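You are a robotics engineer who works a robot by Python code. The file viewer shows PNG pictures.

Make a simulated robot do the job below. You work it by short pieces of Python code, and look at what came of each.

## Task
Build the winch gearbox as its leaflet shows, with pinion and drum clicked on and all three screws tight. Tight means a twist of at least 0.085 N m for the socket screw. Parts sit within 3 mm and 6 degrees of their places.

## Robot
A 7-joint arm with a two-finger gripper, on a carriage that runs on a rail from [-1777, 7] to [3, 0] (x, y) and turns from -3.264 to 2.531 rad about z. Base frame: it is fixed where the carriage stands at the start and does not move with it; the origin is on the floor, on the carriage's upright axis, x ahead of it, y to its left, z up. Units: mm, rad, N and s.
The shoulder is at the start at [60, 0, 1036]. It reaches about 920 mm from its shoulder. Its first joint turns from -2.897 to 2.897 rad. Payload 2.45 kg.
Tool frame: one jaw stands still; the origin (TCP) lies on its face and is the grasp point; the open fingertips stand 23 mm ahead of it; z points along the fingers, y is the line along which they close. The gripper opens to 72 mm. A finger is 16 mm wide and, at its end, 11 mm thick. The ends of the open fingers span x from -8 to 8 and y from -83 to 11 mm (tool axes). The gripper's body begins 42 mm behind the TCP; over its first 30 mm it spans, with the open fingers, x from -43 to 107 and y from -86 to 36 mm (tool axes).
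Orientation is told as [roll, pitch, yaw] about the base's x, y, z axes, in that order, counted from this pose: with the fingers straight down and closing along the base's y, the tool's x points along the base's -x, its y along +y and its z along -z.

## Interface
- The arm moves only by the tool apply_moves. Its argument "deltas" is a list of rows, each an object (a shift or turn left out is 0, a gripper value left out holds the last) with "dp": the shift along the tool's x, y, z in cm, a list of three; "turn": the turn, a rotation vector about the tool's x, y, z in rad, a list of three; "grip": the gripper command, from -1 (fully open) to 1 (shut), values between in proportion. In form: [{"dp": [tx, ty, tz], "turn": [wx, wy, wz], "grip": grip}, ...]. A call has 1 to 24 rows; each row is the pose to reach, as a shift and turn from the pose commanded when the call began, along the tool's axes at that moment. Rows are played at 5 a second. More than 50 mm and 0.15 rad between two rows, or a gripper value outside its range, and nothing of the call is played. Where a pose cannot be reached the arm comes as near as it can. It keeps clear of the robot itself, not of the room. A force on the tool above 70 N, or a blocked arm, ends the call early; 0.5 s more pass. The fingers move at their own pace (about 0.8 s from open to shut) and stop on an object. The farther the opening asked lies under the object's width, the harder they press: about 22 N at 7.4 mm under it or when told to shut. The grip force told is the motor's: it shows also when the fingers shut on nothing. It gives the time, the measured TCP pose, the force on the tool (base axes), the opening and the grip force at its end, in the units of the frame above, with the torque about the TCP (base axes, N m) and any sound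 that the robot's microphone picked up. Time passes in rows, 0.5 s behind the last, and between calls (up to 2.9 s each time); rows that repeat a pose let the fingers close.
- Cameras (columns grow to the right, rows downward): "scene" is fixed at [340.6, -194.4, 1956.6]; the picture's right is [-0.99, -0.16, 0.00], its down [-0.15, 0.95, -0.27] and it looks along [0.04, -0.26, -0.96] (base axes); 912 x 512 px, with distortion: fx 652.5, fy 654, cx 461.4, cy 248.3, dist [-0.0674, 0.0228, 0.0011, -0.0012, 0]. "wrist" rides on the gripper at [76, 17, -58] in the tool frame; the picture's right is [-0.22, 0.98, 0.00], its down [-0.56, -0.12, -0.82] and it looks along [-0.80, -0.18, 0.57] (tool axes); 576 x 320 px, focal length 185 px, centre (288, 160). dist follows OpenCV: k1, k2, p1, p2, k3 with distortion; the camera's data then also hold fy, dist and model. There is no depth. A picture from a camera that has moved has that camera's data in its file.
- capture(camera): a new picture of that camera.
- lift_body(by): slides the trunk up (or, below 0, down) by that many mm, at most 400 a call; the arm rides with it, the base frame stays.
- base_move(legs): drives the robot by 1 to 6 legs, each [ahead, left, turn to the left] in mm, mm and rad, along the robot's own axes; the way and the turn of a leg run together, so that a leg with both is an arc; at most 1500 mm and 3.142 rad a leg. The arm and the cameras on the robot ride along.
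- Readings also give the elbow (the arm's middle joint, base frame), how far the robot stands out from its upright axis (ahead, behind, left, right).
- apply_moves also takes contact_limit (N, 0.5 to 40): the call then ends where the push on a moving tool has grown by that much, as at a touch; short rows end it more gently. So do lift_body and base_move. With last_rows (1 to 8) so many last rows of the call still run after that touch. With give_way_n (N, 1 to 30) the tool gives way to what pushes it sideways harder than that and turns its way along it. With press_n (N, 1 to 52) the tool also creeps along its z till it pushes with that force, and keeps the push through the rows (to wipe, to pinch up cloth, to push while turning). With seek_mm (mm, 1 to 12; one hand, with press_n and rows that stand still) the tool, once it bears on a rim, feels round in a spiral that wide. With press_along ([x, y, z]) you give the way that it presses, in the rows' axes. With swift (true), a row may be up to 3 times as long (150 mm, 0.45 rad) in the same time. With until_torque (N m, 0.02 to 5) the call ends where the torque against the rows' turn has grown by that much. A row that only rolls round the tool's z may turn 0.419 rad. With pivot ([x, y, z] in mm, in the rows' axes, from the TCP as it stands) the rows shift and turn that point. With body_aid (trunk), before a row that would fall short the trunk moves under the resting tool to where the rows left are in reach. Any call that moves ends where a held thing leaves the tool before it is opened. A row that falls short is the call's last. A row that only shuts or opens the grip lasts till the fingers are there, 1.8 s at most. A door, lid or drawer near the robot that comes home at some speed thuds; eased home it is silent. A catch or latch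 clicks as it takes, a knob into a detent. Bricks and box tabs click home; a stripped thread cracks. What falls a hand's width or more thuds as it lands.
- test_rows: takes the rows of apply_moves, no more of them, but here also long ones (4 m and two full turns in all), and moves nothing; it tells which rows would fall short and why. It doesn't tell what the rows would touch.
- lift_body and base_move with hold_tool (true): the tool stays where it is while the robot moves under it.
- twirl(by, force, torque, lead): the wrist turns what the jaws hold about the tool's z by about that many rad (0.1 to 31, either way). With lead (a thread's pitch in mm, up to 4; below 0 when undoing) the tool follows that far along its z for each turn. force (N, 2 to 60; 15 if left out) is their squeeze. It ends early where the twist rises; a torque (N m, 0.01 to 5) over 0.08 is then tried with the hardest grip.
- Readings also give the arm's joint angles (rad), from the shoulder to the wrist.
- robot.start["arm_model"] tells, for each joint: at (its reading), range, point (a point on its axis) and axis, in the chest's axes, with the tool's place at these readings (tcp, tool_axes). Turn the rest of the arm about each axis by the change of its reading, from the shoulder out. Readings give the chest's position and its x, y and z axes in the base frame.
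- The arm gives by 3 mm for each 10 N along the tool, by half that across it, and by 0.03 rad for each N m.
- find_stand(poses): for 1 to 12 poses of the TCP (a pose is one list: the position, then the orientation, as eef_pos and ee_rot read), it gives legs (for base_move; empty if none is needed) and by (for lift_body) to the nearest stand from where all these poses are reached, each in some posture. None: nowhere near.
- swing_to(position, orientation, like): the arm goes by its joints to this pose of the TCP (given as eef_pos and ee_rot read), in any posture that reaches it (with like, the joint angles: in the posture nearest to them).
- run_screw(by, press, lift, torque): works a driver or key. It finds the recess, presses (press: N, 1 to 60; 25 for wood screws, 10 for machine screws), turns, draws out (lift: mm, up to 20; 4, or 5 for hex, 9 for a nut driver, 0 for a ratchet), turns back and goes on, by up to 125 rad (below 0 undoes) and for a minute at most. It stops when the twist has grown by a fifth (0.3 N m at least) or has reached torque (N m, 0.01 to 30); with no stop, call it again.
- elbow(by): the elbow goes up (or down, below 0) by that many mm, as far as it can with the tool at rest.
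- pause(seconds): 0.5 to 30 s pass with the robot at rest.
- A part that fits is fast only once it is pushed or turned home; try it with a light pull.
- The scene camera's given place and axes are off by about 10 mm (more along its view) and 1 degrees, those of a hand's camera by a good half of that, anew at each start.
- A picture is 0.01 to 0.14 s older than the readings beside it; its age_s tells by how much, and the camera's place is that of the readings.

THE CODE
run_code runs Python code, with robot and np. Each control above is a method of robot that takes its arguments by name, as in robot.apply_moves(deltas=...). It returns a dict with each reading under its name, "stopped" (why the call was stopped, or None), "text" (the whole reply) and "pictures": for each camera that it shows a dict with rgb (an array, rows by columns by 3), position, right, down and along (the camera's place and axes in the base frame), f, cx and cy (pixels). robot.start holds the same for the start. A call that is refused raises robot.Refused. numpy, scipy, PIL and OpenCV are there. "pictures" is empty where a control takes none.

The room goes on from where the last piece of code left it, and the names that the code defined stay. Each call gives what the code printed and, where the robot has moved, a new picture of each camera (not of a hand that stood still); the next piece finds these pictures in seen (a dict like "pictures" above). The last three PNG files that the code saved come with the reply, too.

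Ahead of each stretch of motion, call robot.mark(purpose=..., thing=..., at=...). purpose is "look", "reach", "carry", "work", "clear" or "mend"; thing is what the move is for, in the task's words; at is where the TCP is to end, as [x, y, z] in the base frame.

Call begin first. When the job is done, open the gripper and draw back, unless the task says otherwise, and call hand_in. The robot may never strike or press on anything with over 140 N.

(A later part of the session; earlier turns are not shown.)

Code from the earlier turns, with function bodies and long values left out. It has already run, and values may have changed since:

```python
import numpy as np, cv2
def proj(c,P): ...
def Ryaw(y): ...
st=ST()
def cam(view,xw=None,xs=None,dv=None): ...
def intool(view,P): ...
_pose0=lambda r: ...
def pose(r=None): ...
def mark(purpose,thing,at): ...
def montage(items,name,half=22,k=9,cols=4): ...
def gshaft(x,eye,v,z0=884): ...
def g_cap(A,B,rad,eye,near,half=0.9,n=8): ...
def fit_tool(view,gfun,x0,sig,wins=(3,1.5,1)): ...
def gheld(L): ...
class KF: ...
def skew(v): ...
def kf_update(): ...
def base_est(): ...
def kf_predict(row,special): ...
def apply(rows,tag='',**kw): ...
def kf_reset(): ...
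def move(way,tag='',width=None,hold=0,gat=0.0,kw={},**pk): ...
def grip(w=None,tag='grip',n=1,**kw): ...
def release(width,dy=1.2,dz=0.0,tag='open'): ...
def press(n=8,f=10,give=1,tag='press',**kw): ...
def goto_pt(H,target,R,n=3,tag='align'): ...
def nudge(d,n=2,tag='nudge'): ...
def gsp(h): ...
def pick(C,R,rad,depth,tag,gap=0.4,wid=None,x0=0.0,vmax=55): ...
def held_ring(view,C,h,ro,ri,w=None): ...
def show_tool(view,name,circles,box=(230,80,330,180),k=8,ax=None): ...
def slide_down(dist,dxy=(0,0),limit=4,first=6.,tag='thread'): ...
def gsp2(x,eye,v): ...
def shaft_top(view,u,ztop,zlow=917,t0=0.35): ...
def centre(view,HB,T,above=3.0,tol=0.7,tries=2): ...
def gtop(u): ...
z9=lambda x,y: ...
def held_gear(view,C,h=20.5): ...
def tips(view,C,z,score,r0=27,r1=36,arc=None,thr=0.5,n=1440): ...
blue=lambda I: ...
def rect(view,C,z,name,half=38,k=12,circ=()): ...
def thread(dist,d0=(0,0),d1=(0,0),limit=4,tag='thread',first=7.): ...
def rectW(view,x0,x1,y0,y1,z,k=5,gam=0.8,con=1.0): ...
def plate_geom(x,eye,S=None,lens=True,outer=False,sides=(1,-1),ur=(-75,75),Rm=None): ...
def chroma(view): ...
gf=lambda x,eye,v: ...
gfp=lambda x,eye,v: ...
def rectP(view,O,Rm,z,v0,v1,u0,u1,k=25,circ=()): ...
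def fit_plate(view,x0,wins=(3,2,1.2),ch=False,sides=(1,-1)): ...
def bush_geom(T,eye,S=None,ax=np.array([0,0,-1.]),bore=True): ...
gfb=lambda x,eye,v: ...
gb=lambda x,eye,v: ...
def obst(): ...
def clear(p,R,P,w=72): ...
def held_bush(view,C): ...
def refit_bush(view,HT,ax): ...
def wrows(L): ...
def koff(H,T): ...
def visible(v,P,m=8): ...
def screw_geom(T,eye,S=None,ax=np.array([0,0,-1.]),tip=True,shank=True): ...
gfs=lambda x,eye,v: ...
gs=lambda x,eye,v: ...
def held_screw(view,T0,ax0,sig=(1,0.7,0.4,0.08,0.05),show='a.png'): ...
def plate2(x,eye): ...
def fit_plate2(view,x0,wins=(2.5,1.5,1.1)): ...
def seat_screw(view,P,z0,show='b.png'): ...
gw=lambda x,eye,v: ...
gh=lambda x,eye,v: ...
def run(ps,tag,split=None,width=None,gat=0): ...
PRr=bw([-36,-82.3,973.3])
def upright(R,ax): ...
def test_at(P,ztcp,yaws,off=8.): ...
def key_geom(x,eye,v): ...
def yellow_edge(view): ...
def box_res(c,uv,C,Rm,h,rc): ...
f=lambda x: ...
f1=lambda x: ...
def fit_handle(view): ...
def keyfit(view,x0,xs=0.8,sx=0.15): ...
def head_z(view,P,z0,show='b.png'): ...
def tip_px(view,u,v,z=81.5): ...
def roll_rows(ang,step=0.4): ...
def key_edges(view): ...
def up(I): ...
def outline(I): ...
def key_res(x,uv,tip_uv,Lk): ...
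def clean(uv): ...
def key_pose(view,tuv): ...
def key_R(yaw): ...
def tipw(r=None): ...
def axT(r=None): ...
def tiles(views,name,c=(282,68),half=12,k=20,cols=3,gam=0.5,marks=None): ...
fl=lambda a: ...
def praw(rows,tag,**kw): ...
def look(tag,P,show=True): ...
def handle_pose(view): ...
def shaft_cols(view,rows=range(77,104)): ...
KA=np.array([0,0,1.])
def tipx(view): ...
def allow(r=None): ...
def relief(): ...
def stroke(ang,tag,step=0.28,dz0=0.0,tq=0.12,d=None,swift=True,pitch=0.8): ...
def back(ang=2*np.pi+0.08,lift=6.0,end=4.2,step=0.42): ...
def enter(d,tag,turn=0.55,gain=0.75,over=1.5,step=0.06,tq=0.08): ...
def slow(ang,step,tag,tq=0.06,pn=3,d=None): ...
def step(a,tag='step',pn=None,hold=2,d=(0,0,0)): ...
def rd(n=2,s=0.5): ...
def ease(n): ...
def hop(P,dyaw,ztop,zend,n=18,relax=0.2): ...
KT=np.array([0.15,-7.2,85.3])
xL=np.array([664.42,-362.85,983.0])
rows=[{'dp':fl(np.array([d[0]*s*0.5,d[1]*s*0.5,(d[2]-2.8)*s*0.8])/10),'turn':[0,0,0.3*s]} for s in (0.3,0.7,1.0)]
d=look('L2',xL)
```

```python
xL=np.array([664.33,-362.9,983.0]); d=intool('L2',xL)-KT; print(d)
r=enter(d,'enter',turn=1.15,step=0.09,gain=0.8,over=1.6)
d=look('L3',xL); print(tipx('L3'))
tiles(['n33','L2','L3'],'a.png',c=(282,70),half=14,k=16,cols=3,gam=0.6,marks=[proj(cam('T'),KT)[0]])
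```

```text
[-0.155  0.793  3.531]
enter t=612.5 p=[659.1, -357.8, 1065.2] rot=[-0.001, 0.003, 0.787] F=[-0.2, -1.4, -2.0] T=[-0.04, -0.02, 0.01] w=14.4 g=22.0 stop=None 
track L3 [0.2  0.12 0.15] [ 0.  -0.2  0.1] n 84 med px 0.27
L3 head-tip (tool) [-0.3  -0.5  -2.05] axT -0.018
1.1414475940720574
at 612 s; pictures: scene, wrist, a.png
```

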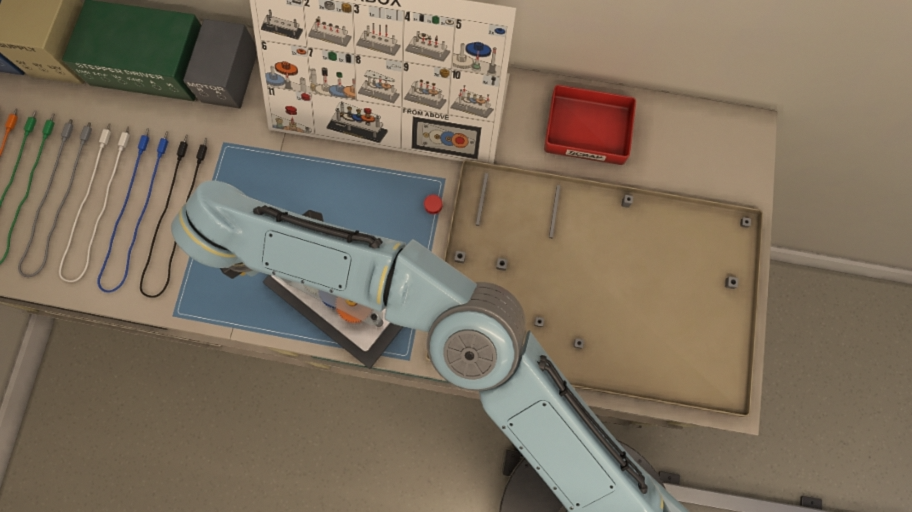

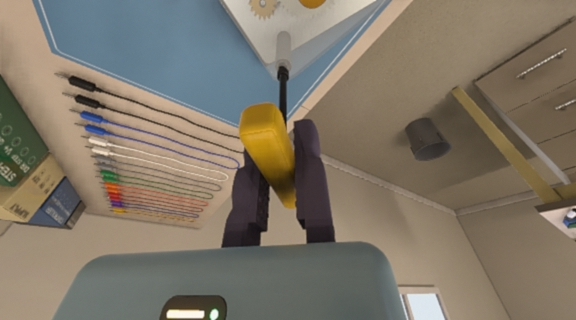

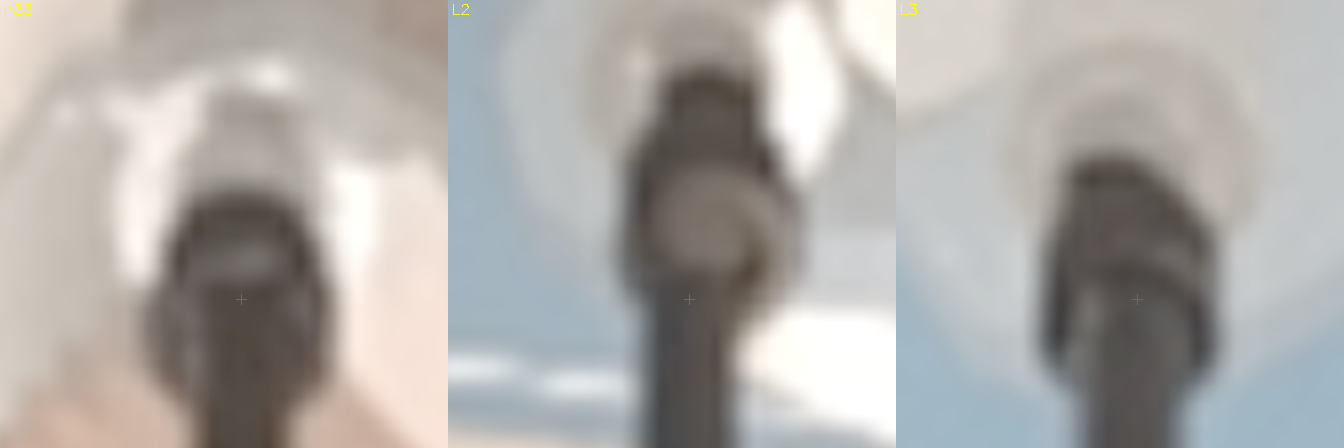

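```python
print(allow())
rows=stroke(0.787+3.42,'s',step=0.28,dz0=2.1)
r=praw(rows,'stroke',swift=True,until_torque=0.1); print(allow())
d=look('L4',xL); print(tipx('L4'),tipw()-xL); head_z('L4',xL,981.8,show=None)
tiles(['n33','L3','L4'],'a.png',c=(282,70),half=14,k=16,cols=3,gam=0.6,marks=[proj(cam('T'),KT)[0]])
```

```text
(4.538, -1.396)
stroke t=616.2 p=[661.5, -370.4, 1064.2] rot=[-0.002, 0.003, 2.867] F=[1.0, 0.2, 1.9] T=[0.0, -0.07, 0.01] w=14.4 g=22.1 stop=None 
(0.349, -5.585)
track L4 [ 1.06 -0.19 -0.31] [ 0.  -0.2  0.5] n 175 med px 0.32
L4 head-tip (tool) [-0.43  0.16 -4.3 ] axT -0.017
0.4969088762782987 [-0.669 -0.598 -3.766]
L4 head top [ 664.48 -362.8   981.11] 33 0.17 gap 2.71
at 616 s; pictures: scene, wrist, a.png
```

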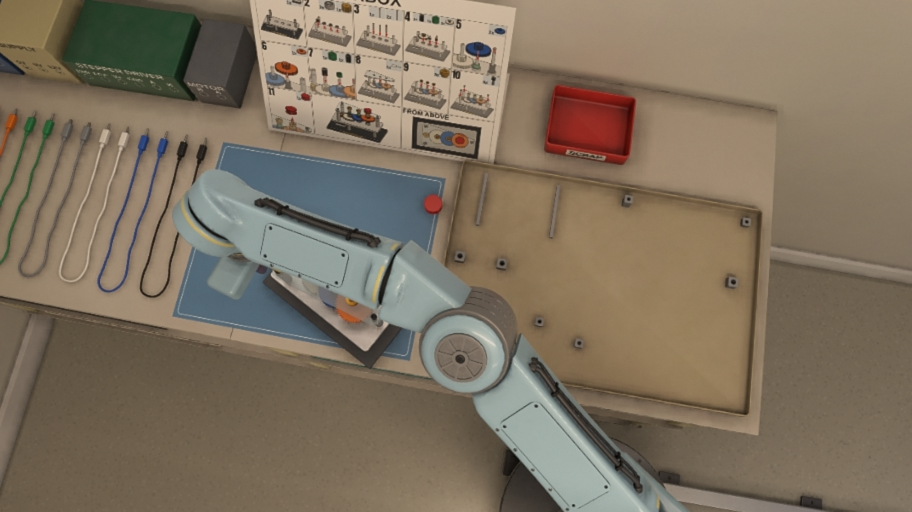

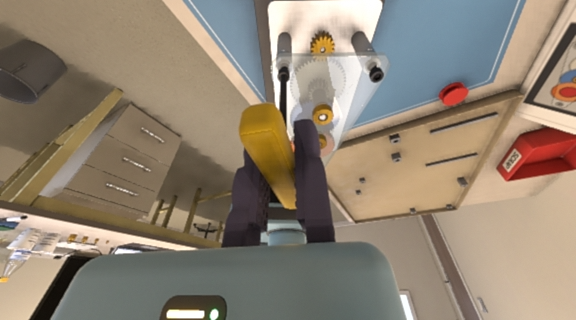

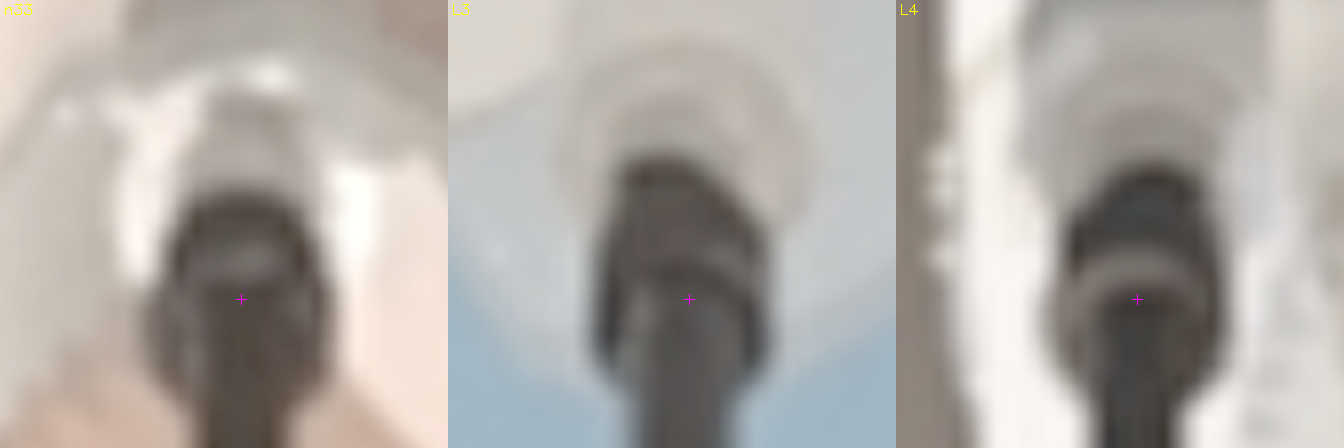

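```python
def full(d,ang,tag,gain=0.75,tq=0.1,depth=3.7):
    lat=np.array([d[0],d[1],0])*gain; h=d[2]; rows=[]
    for z,a in [(h-0.6,0),(h+0.7,0.0),(h+1.5,0.04),(h+2.0,0.12),(h+2.3,0.25)]: rows.append({'dp':fl((lat+KA*z)/10),'turn':fl(KA*a)})
    n=min(19,int(np.ceil((ang-0.25)/0.28))+1); w=np.ones(n); w[0]=0.7; w[-1]=0.5; c=0.25+np.cumsum(w)/w.sum()*(ang-0.25)
    for a in c: rows.append({'dp':fl((lat+KA*(h+np.interp(a,[0.25,1.8],[2.3,depth])+a*0.127))/10),'turn':fl(KA*a)})
    return praw(rows,tag,swift=True,until_torque=tq)
st.nv=4
def cycle(P,name,ang=5*np.pi/3,go=True):
    global KT
    zb=(0.5*(tipw()[2]+P[2]+(KT-intool(st.view,P))[2]*-1))
    Fz=max(0,st.r['contact_force'][2]+0.6)
    r=praw(back(ang+0.08,lift=7+0.3*Fz,end=5.6+0.3*Fz),'back',swift=True)
    P[2]=0.5*(zb+3.4)+0.5*(P[2]-st.last*0.127)
    st.nv+=1; v=f'{name}{st.nv}'; d=look(v,P); print('  zb',round(zb,2),'top',round(P[2],2),'tipx',round(tipx(v),2)); st.v1=v
    return d
st.last=4.4
d=cycle(xL,'L'); head_z(st.v1,xL,981.5,show=None)
tiles(['n31','L2',st.v1],'a.png',c=(282,70),half=14,k=16,cols=3,gam=0.6,marks=[proj(cam('T'),KT)[0]])
```

```text
back t=620.2 p=[654.7, -365.6, 1069.3] rot=[-0.001, 0.002, 1.895] F=[-0.4, 0.0, -0.8] T=[0.02, -0.01, -0.01] w=14.4 g=22.2 stop=None 
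track L5 [ 1.07 -0.47 -0.52] [-0.1 -0.4  0.2] n 159 med px 0.19
L5 head-tip (tool) [ 0.06 -1.44  1.67] axT 0.011
  zb 978.97 top 982.4 tipx 0.67
L5 head top [ 664.24 -363.    982.69] 32 0.21 gap 4.29
at 620 s; pictures: scene, wrist, a.png
```

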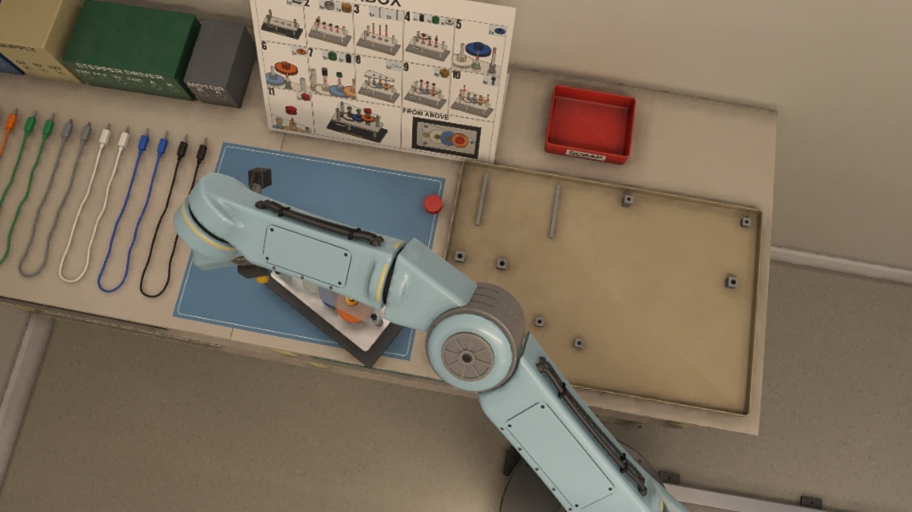

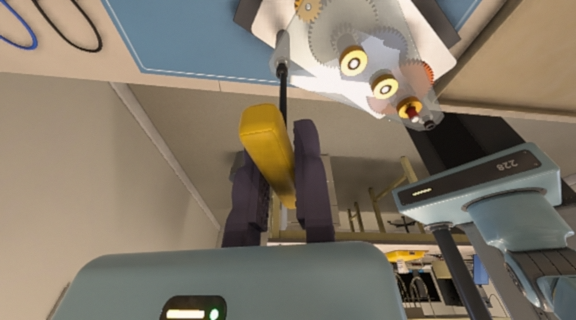

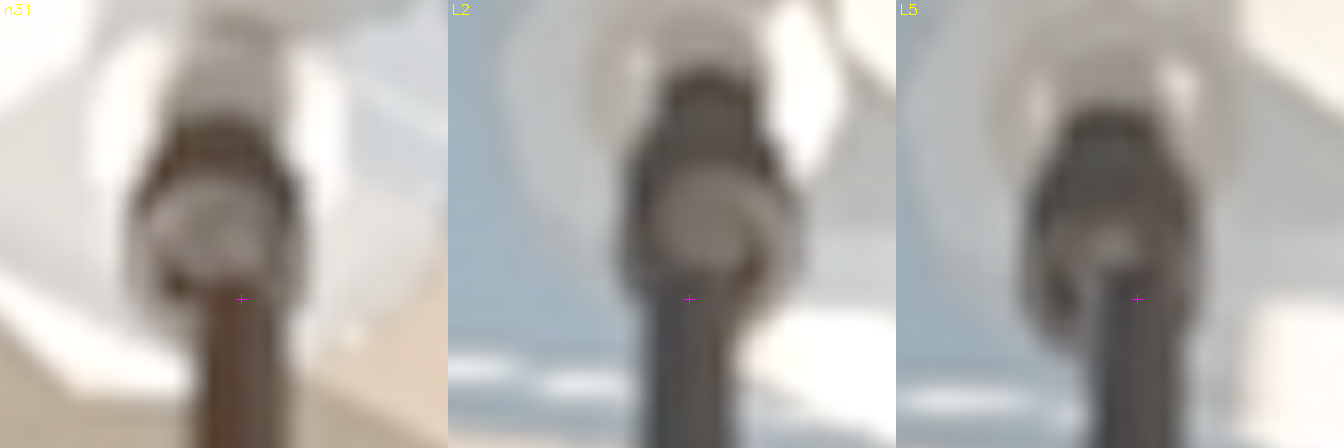

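```python
def go(d,P,name,ang=5*np.pi/3+0.08,**kw):
    r=full(d,ang,'stroke',**kw); st.last=ang-0.1; st.nv+=1; v=f'{name}{st.nv}'; dd=look(v,P); st.v2=v
    print('  tip z',round(tipw()[2],2),round(P[2]+dd[2],2),'tipx',round(tipx(v),2)); return r
r=go(d,xL,'L',gain=0.85)
tiles(['L4',st.v1,st.v2],'a.png',c=(282,70),half=14,k=16,cols=3,gam=0.6,marks=[proj(cam('T'),KT)[0]])
```

```text
stroke t=625.5 p=[661.4, -369.9, 1063.8] rot=[0.002, 0.008, 2.862] F=[-0.5, -0.9, -0.4] T=[-0.1, 0.01, -0.01] w=14.4 g=21.6 stop=None 
track L6 [ 0.91 -0.39 -0.07] [-0.2 -0.2  0.2] n 159 med px 0.34
L6 head-tip (tool) [-0.71  0.03 -4.3 ] axT 0.011
  tip z 978.5 978.1 tipx -0.84
at 626 s; pictures: scene, wrist, a.png
```

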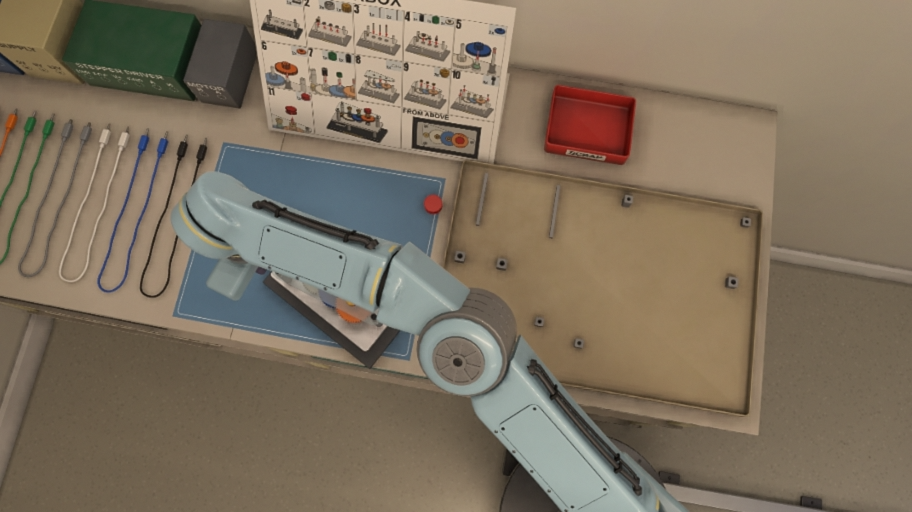

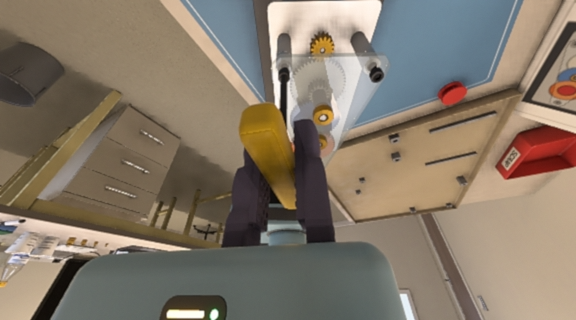

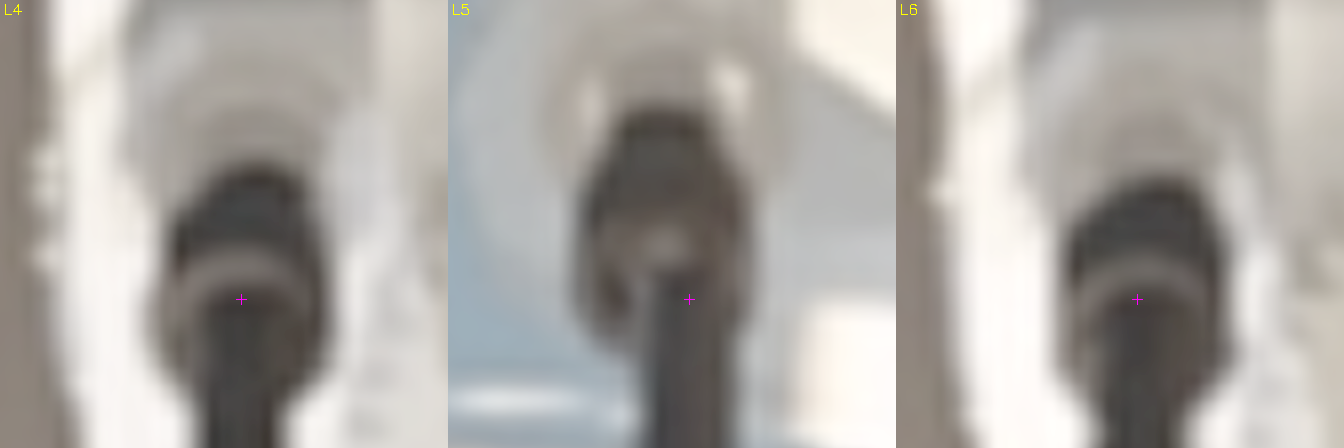

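```python
def onecycle(P,name,**kw):
    global KT
    cycle(P,name); KT[0]=0.5*KT[0]+0.5*(tipx(st.v1)-0.5); d=intool(st.v1,P)-KT; print('  d',d.round(2),'KT',KT.round(2))
    if np.linalg.norm(d[:2])>2.5 or d[2]<0.3: print('CHECK'); return None
    return go(d,P,name,gain=0.85,**kw)
for i in range(2):
    r=onecycle(xL,'L')
    if r is None or r['stopped'] or r['contact_force'][2]>6: break
tiles(['L6',st.v1,st.v2],'a.png',c=(282,70),half=14,k=16,cols=3,gam=0.6,marks=[proj(cam('T'),KT)[0]])
```

```text
back t=629.6 p=[660.1, -366.0, 1069.8] rot=[-0.001, 0.0, 1.9] F=[1.3, 0.5, -0.3] T=[-0.02, -0.01, 0.0] w=14.4 g=22.3 stop=None 
track L7 [0.64 0.29 0.29] [ 0.2  0.2 -0.8] n 149 med px 0.22
L7 head-tip (tool) [-0.42  2.21  3.04] axT 0.001
  zb 978.3 top 981.72 tipx -0.82
  d [0.31 2.21 3.04] KT [-0.58 -7.2  85.3 ]
stroke t=634.8 p=[663.3, -368.9, 1065.6] rot=[0.002, 0.001, 2.86] F=[1.7, 1.2, 4.8] T=[0.04, -0.14, -0.01] w=14.4 g=21.7 stop=None 
track L8 [ 0.79 -0.86 -0.29] [-0.2 -0.1  0.5] n 169 med px 0.3
L8 head-tip (tool) [ 0.19 -0.01 -1.85] axT -0.0
  tip z 979.94 979.87 tipx 0.85
back t=638.8 p=[655.7, -366.0, 1069.3] rot=[-0.003, -0.002, 1.899] F=[1.2, 0.6, -0.5] T=[-0.01, 0.04, 0.0] w=14.4 g=22.0 stop=None 
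track L9 [-0.14 -0.2  -0.26] [-0.1  0.3 -0.7] n 155 med px 0.26
L9 head-tip (tool) [ 1.32 -0.78  1.54] axT 0.001
  zb 979.9 top 982.18 tipx 0.73
  d [ 0.91 -0.78  1.54] KT [-0.18 -7.2  85.3 ]
stroke t=643.9 p=[662.7, -371.9, 1064.8] rot=[0.002, -0.004, 2.863] F=[0.2, 2.2, -2.2] T=[0.09, 0.02, 0.04] w=14.4 g=22.0 stop=None 
track L10 [ 0.87 -0.16 -0.44] [-0.1 -0.1  0.4] n 167 med px 0.32
L10 head-tip (tool) [-0.22 -0.86 -3.76] axT -0.038
  tip z 979.38 978.42 tipx 3.35
at 644 s; pictures: scene, wrist, a.png
```

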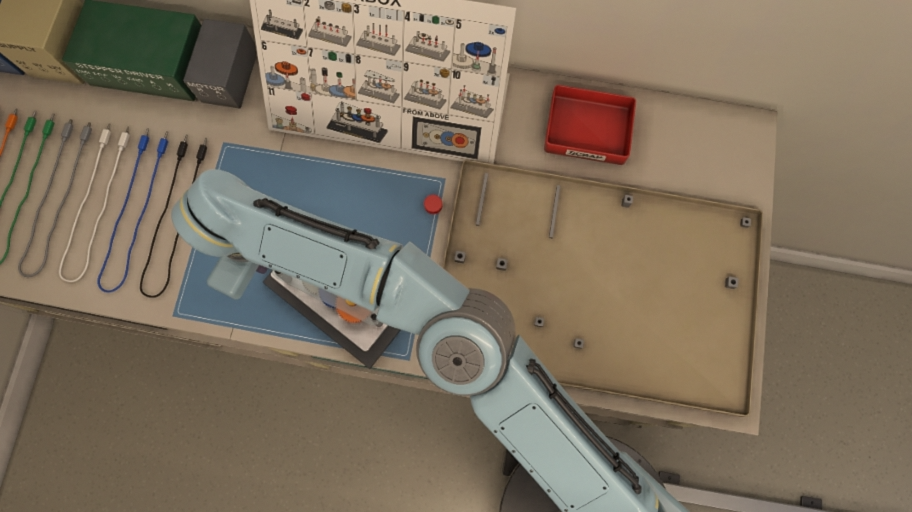

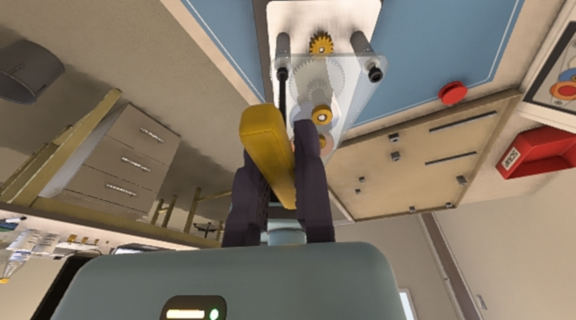

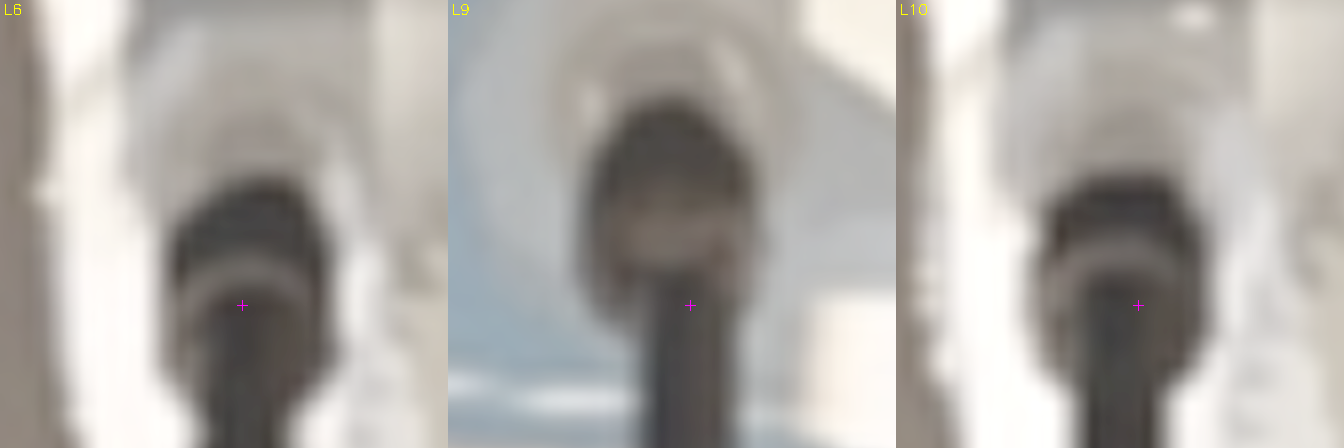

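```python
def rewind(P,name,ang=5*np.pi/3,hov=2.0):
    global KT
    zt=0.5*(tipw()[2]+P[2]+(intool(st.view,P)-KT)[2]); Fz=st.r['contact_force'][2]+0.6
    end=P[2]+hov-zt+0.35*max(Fz,0)
    r=praw(back(ang+0.08,lift=end+1.5,end=end),'back',swift=True)
    st.nv+=1; v=f'{name}{st.nv}'; look(v,P); st.v1=v; KT[0]=0.4*KT[0]+0.6*np.clip(tipx(v)-0.5,-3,3)
    d=intool(v,P)-KT; print('  d',d.round(2),'tipx',round(tipx(v),2),'KT',KT.round(2)); return d
xL[2]=980.7
d=rewind(xL,'L')
for v in ['L2','L5','L7','L9',st.v1,'L4','L6','L8','L10']: head_z(v,xL,980.5,show=None)
montage([(v,np.r_[xL[:2],977]) for v in ['L2','L5','L7','L9',st.v1,'L4','L6','L8','L10']],'a.png',half=12,k=12,cols=5)
```

```text
back t=648.1 p=[657.2, -366.9, 1068.2] rot=[-0.001, 0.001, 1.895] F=[-0.2, -0.4, -0.7] T=[0.01, -0.01, 0.03] w=14.4 g=22.1 stop=None 
track L11 [ 1.35 -0.41 -0.36] [-0.1 -0.6  0.6] n 158 med px 0.3
L11 head-tip (tool) [-1.16  0.33  2.19] axT -0.032
  d [-2.46  0.33  2.19] tipx 2.48 KT [ 1.12 -7.2  85.3 ]
L2 head top [ 664.21 -362.98  982.51] 36 0.28 gap 4.11
L5 head top [ 664.24 -363.    982.69] 32 0.2 gap 4.29
L7 head top [ 664.39 -362.95  981.21] 38 0.22 gap 2.81
L9 head top [ 664.47 -362.97  980.48] 38 0.2 gap 2.08
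L11 head top [ 664.18 -362.98  978.62] 37 0.19 gap 0.22
L4 head top [ 664.47 -362.8   981.07] 33 0.15 gap 2.67
L6 head top [ 664.34 -363.    980.2 ] 36 0.11 gap 1.8
L8 head top [ 664.51 -362.79  979.3 ] 38 0.14 gap 0.9
L10 head top [ 664.46 -362.88  978.98] 38 0.1 gap 0.58
at 648 s; pictures: scene, wrist, a.png
```

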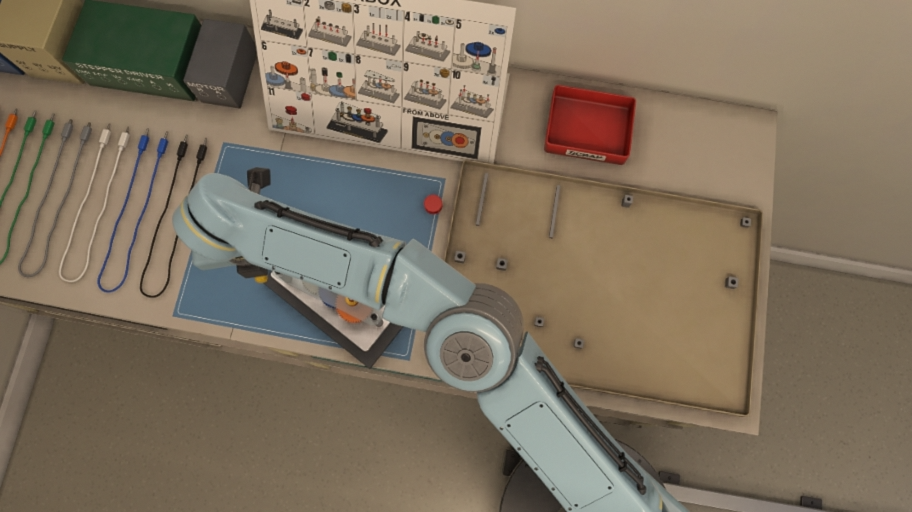

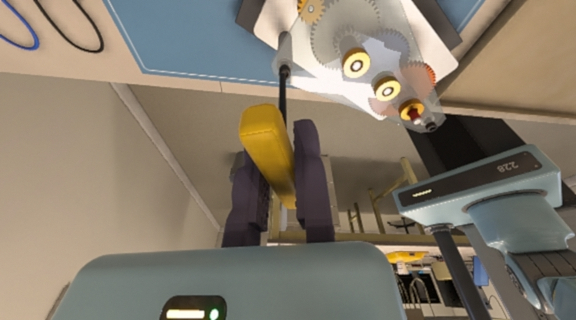

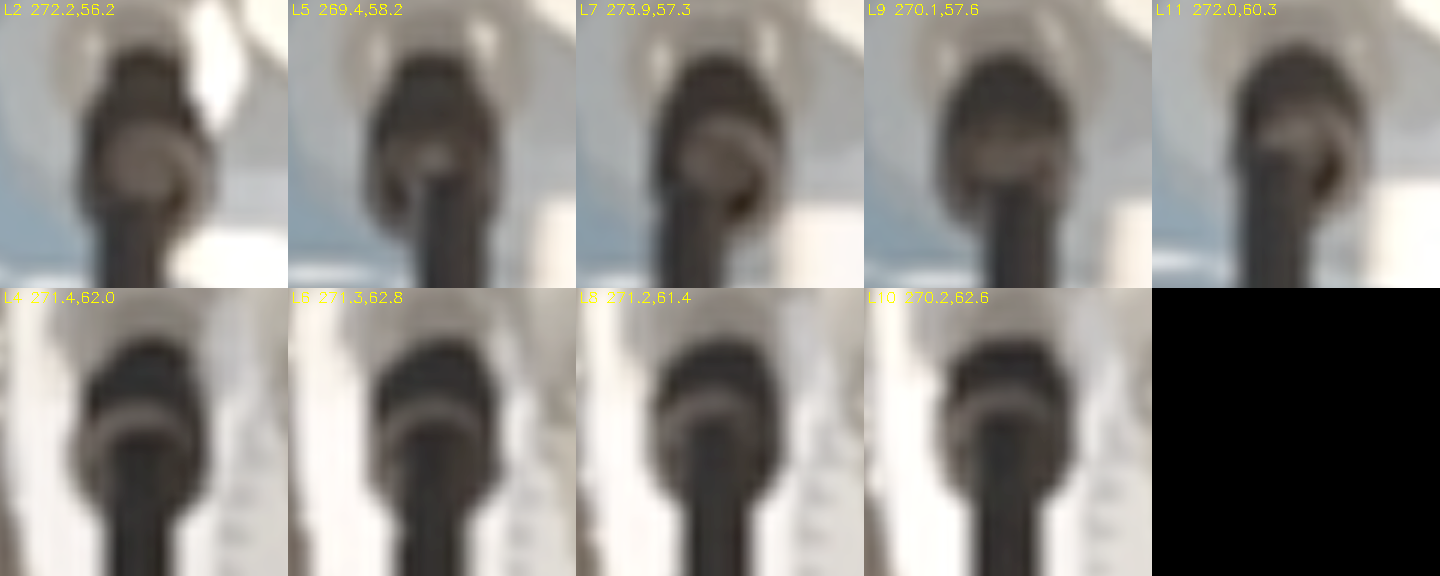

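```python
xL[2]=980.45; KT=np.array([0.6,-7.5,85.3]); d=intool(st.v1,xL)-KT; print(d)
def slowP(P,ang,stp,tq=0.06,pn=3):
    n=int(np.ceil(ang/stp-1e-6)); d=relief()
    rows=[{'dp':fl(d*min(1,i/2)/10),'turn':fl(KA*ang*i/n)} for i in range(1,n+1)]
    r=praw(rows,'turn',until_torque=tq,press_n=pn); print('   tip',(tipw()-P).round(2),round(tipw()[2],2),'axT',round(axT(),3)); return r
r=full(d,2.0,'stroke',gain=0.85); print(tipw()-xL)
if not r['stopped']: r=slowP(xL,3.316,0.14)
st.nv+=1; v=f'L{st.nv}'; look(v,xL); head_z(v,xL,978.5,show=None); print(tipx(v))
tiles(['L10',st.v1,v],'a.png',c=(282,70),half=14,k=16,cols=3,gam=0.6,marks=[proj(cam('T'),KT)[0]])
```

```text
[-1.937  0.63   2.438]
stroke t=651.1 p=[664.6, -355.3, 1064.6] rot=[0.001, 0.0, -0.106] F=[1.1, 0.2, 5.4] T=[-0.07, 0.06, 0.01] w=14.4 g=21.9 stop=None 
[-0.378 -0.29  -0.648]
turn t=656.3 p=[661.6, -371.1, 1060.8] rot=[0.001, 0.009, 2.861] F=[0.5, 0.0, 2.5] T=[-0.07, -0.07, 0.0] w=14.4 g=22.0 stop=None 
   tip [ 0.59 -1.5  -4.35] 976.1 axT -0.004
track L12 [ 0.64  0.37 -0.02] [ 0.2 -0.1  0.3] n 152 med px 0.32
L12 head-tip (tool) [-0.74 -0.13 -4.26] axT -0.004
L12 head top [ 664.43 -362.87  978.35] 38 0.1 gap -0.05
1.6899238668644203
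at 656 s; pictures: scene, wrist, a.png
```

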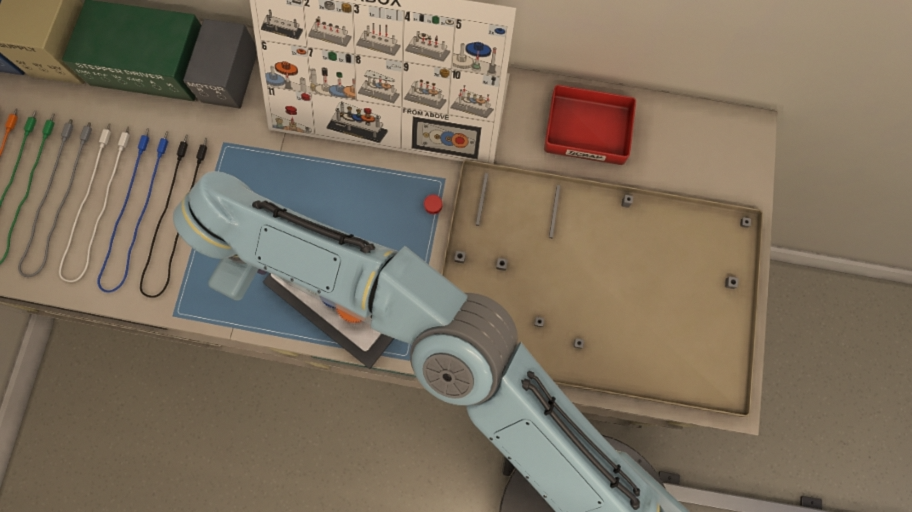

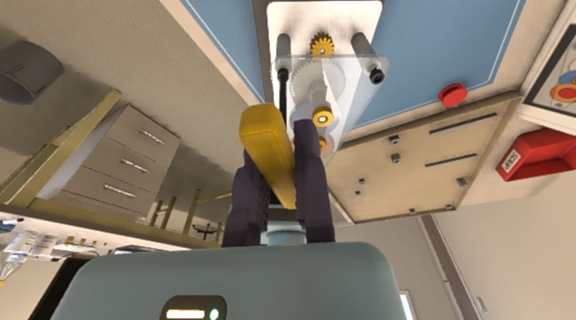

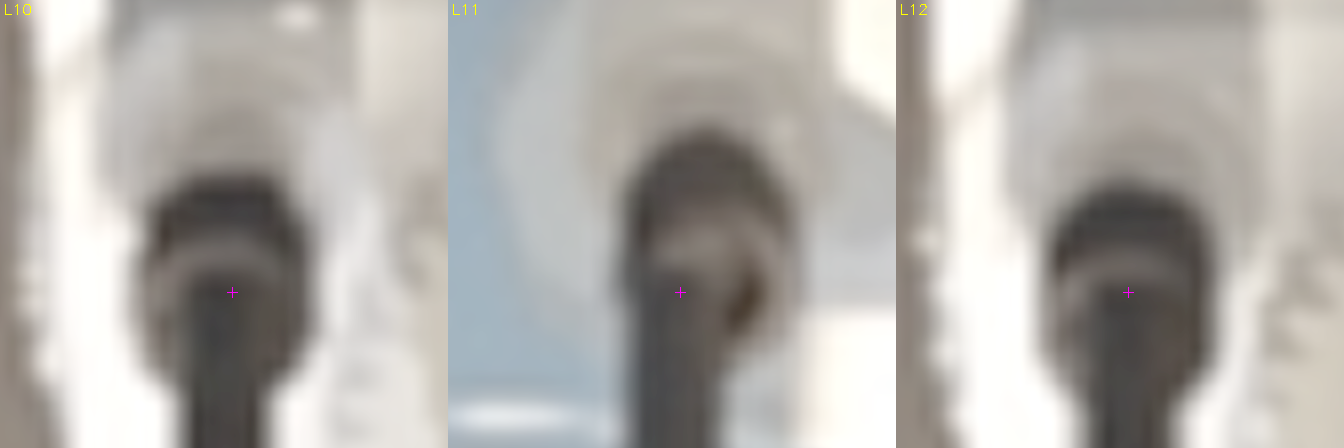

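```python
def rewind(P,name,ang=5*np.pi/3,hov=2.0):
    global KT
    h=intool(st.view,P); zt=0.5*(tipw()[2]+P[2]+(h-KT)[2]); Fz=st.r['contact_force'][2]+0.6
    Ft=_pose0(st.r)[1].T@np.array(st.r['contact_force'],float)
    KT[:2]=0.5*KT[:2]+0.5*(h[:2]+[0.35,0]-Ft[:2]*0.15)
    end=P[2]+hov-zt+0.35*max(Fz,0)
    r=praw(back(ang+0.08,lift=end+1.5,end=end),'back',swift=True)
    st.nv+=1; v=f'{name}{st.nv}'; look(v,P); st.v1=v
    a=shaft_cols(v,range(81,100)); u=np.median(a[:,1]+0.016*(a[:,0]-75)); uv=proj(cam('T'),KT)[0]
    KT[:2]+=np.clip(u-uv[0],-1,1)/1.29*np.array([-0.3,0.95])*0.8
    d=intool(v,P)-KT; print('  d',d.round(2),'u',round(u,2),'KT',KT.round(2)); return d
xL[2]=979.7
d=rewind(xL,'L')
tiles(['L9','L11',st.v1],'a.png',c=(282,70),half=14,k=16,cols=3,gam=0.6,marks=[proj(cam('T'),KT)[0]])
```

```text
back t=660.3 p=[657.3, -366.3, 1066.5] rot=[-0.002, 0.0, 1.9] F=[0.2, 0.2, -1.0] T=[0.01, 0.02, -0.02] w=14.4 g=22.6 stop=None 
track L13 [-0.09 -0.74 -0.09] [-0.2  0.   0.3] n 162 med px 0.22
L13 head-tip (tool) [-0.12 -0.52  1.53] axT 0.021
  d [-0.07 -0.68  1.53] u 282.81 KT [ 0.32 -7.41 85.3 ]
at 660 s; pictures: scene, wrist, a.png
```

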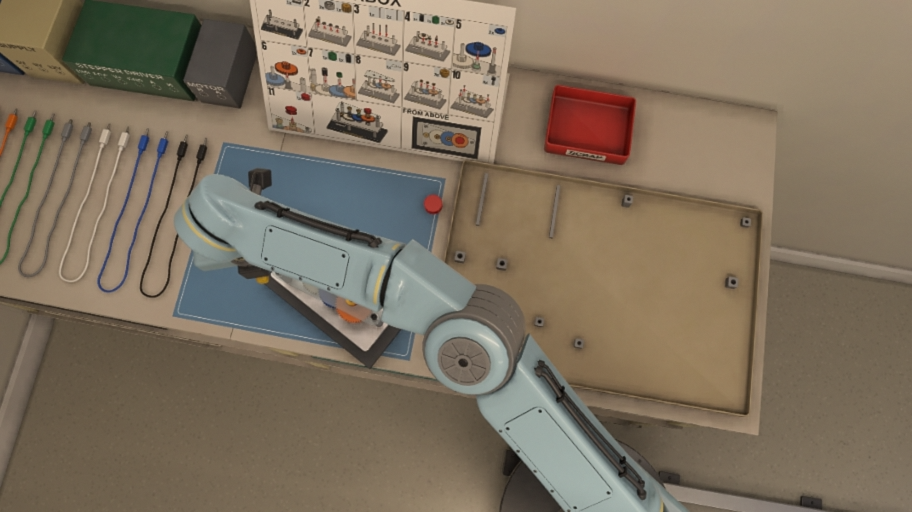

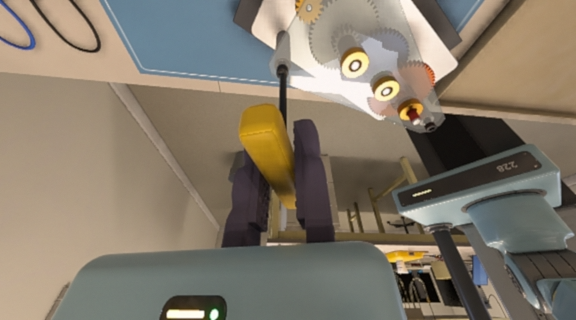

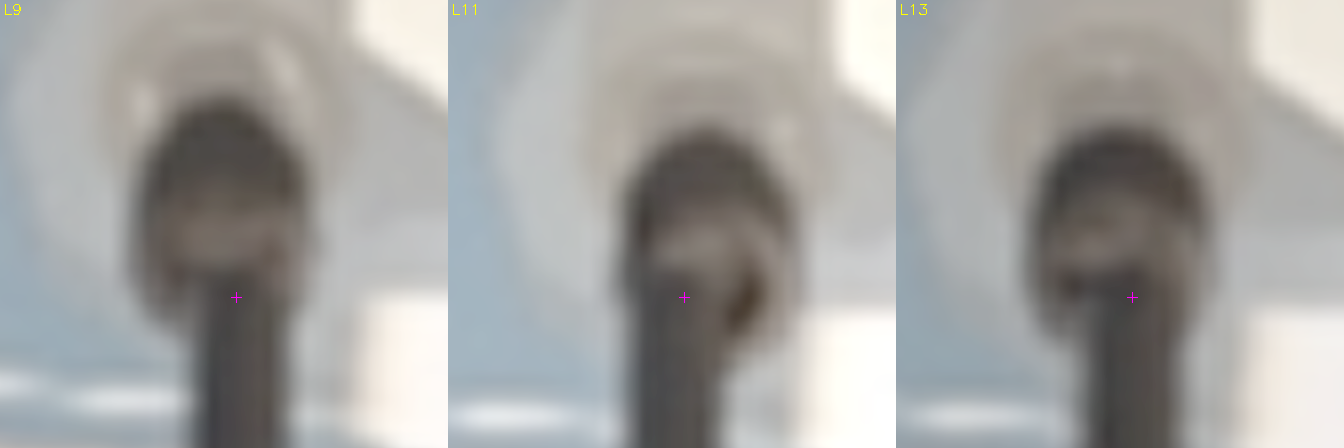

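```python
r=enter(d,'enter',turn=0.4,step=0.1,gain=0.85,over=2.0); print(tipw()-xL)
if not r['stopped']: r=slowP(xL,2.88,0.12)
if not r['stopped']: r=slowP(xL,2.03,0.12)
st.nv+=1; v=f'L{st.nv}'; look(v,xL); head_z(v,xL,978.,show=None); print(tipx(v),allow())
tiles(['L12',st.v1,v],'a.png',c=(282,70),half=14,k=16,cols=3,gam=0.6,marks=[proj(cam('T'),KT)[0]])
```

```text
enter t=662.2 p=[656.9, -363.0, 1063.6] rot=[-0.001, -0.002, 1.493] F=[0.9, -0.3, 0.1] T=[-0.05, -0.04, -0.04] w=14.4 g=22.1 stop=None 
[-0.062 -1.052 -1.415]
turn t=666.5 p=[668.5, -357.7, 1061.1] rot=[0.003, -0.002, -0.644] F=[-1.0, -0.1, 1.1] T=[0.0, 0.05, 0.0] w=14.4 g=21.8 stop=stopped in row 20: the torque grew by the amount asked; the commanded pose is now the measured one stopped in row 20: the torque grew by the amount asked; the commanded pose is now the measured one
   tip [ 0.2  -0.33 -3.39] 976.31 axT -0.005
track L14 [ 0.55  0.58 -0.48] [ 0.1 -0.1  0.2] n 147 med px 0.23
L14 head-tip (tool) [ 0.34 -0.35 -3.66] axT -0.005
L14 head top [ 664.45 -362.75  978.86] 38 0.1 gap 0.46
1.042221393768953 (3.316, -2.793)
at 667 s; pictures: scene, wrist, a.png
```

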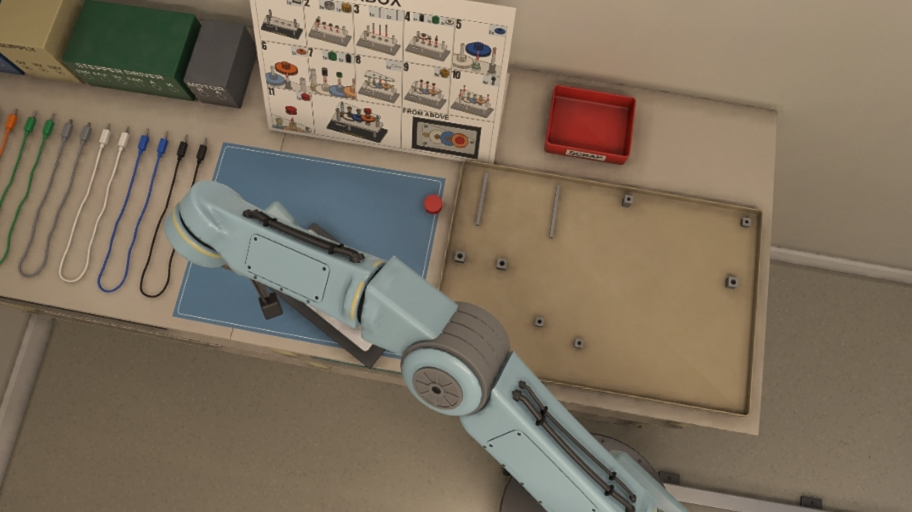

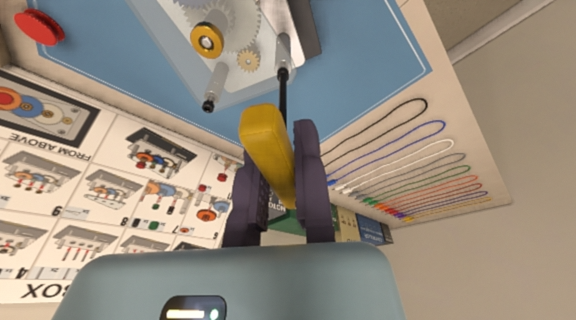

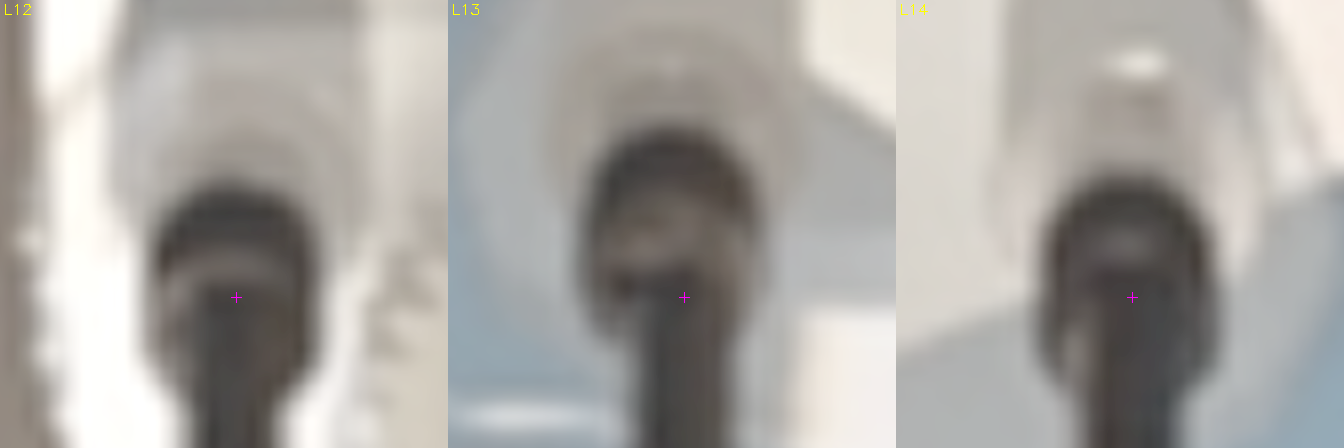

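```python
r=step(0.18,d=(0,0,0.7)); rd(2)
```

```text
step t=668.1 p=[669.7, -357.3, 1060.8] rot=[0.0, -0.009, -0.822] F=[-1.8, -0.1, 1.9] T=[-0.13, 0.0, 0.13] w=14.4 g=22.0 stop=None 
   tip [164.18 -43.58  -3.6 ] axT -0.139
[1.3, -0.3, 2.3] [-0.13, -0.03, 0.09] ['mean force: [-0.07, -0.3, 2.19]']
[0.2, 0.0, 1.9] [-0.09, -0.02, 0.09] ['mean force: [0.17, 0.13, 2.51]']
axT [-0.083 -0.089] -0.086
at 669 s; pictures: scene, wrist
```

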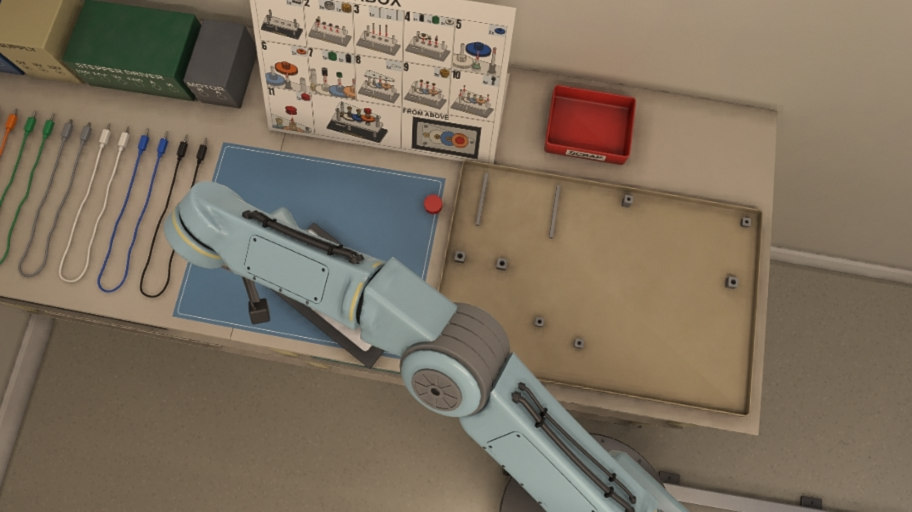

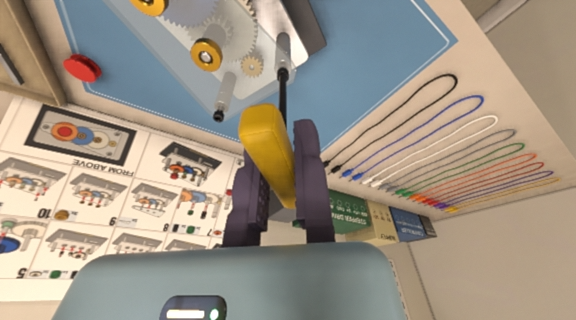

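```python
r=step(0.075); rd(2)
```

```text
step t=670.0 p=[670.0, -359.0, 1061.3] rot=[0.005, -0.004, -0.893] F=[0.5, 0.2, -0.1] T=[-0.04, -0.08, 0.17] w=14.4 g=21.7 stop=None 
   tip [164.2  -44.04  -3.55] axT -0.169
[-0.5, 0.6, 0.1] [-0.01, 0.0, 0.12] ['mean force: [0.85, 0.23, 0.44]']
[1.1, -1.0, 0.4] [-0.06, 0.0, 0.12] ['mean force: [0.81, 0.37, -0.06]']
axT [-0.126 -0.11 ] -0.118
at 671 s; pictures: scene, wrist
```

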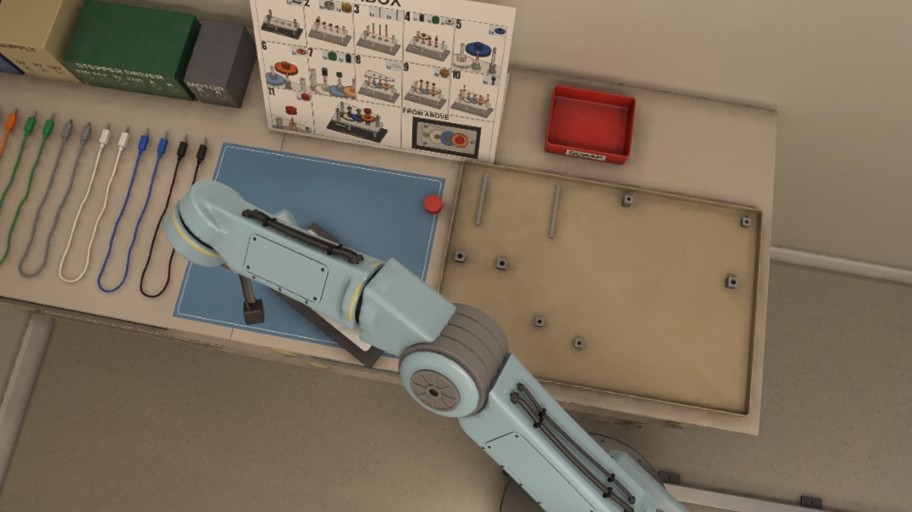

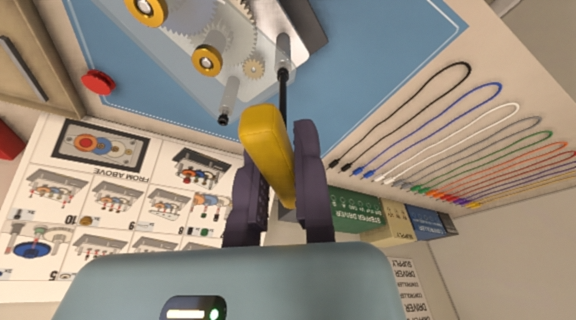

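```python
xR=np.array([PRr[0],PRr[1],983.0])
def hop(P,dyaw,ztop,zend,n=14,relax=0.11):
    p,R=_pose0(st.r); tip=p+R@KT; yaw=st.r['ee_rot'][2]; R=Ryaw(yaw); rows=[]
    W=lambda q,a:{'dp':fl(R.T@(np.array(q)-tip)/10),'turn':[0,0,float(-a)]}
    rows+=[W(tip,relax*0.7),W(tip+[0,0,0.5],relax),W(tip+[0,0,4],relax),W(tip+[0,0,10],relax)]
    for i,u in enumerate(ease(n)):
        t=(i+1)/n; z=np.interp(t,[0,0.2,0.7,1],[tip[2]+10,ztop,ztop,zend])
        rows.append(W(np.r_[tip[:2]+(P[:2]-tip[:2])*u,z],relax+(dyaw-relax)*u))
    return rows
rows=hop(xR,1.86+0.893,992,987)
mark('carry','hex key',np.r_[xR[:2],987]-Ryaw(1.86)@KT)
r=praw(rows,'hop',swift=True); print(allow())
d=look('R1',xR); print(tipx('R1')); x=head_z('R1',xR,982.3,show=None)
tiles(['L2','L13','R1'],'a.png',c=(282,70),half=14,k=16,cols=3,gam=0.6,marks=[proj(cam('T'),KT)[0]])
```

```text
hop t=675.0 p=[623.4, -427.7, 1071.9] rot=[-0.003, 0.001, 1.855] F=[0.4, -0.7, -1.4] T=[-0.02, -0.02, 0.02] w=14.4 g=21.8 stop=None 
(5.934, -0.175)
track R1 [ 0.52 -0.66 -0.21] [-0.  -0.1 -0.2] n 218 med px 0.19
R1 head-tip (tool) [ 0.96 -0.3   3.35] axT -0.026
1.3079101096594505
R1 head top [ 631.45 -426.96  983.11] 35 0.25 gap 4.71
at 675 s; pictures: scene, wrist, a.png
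```

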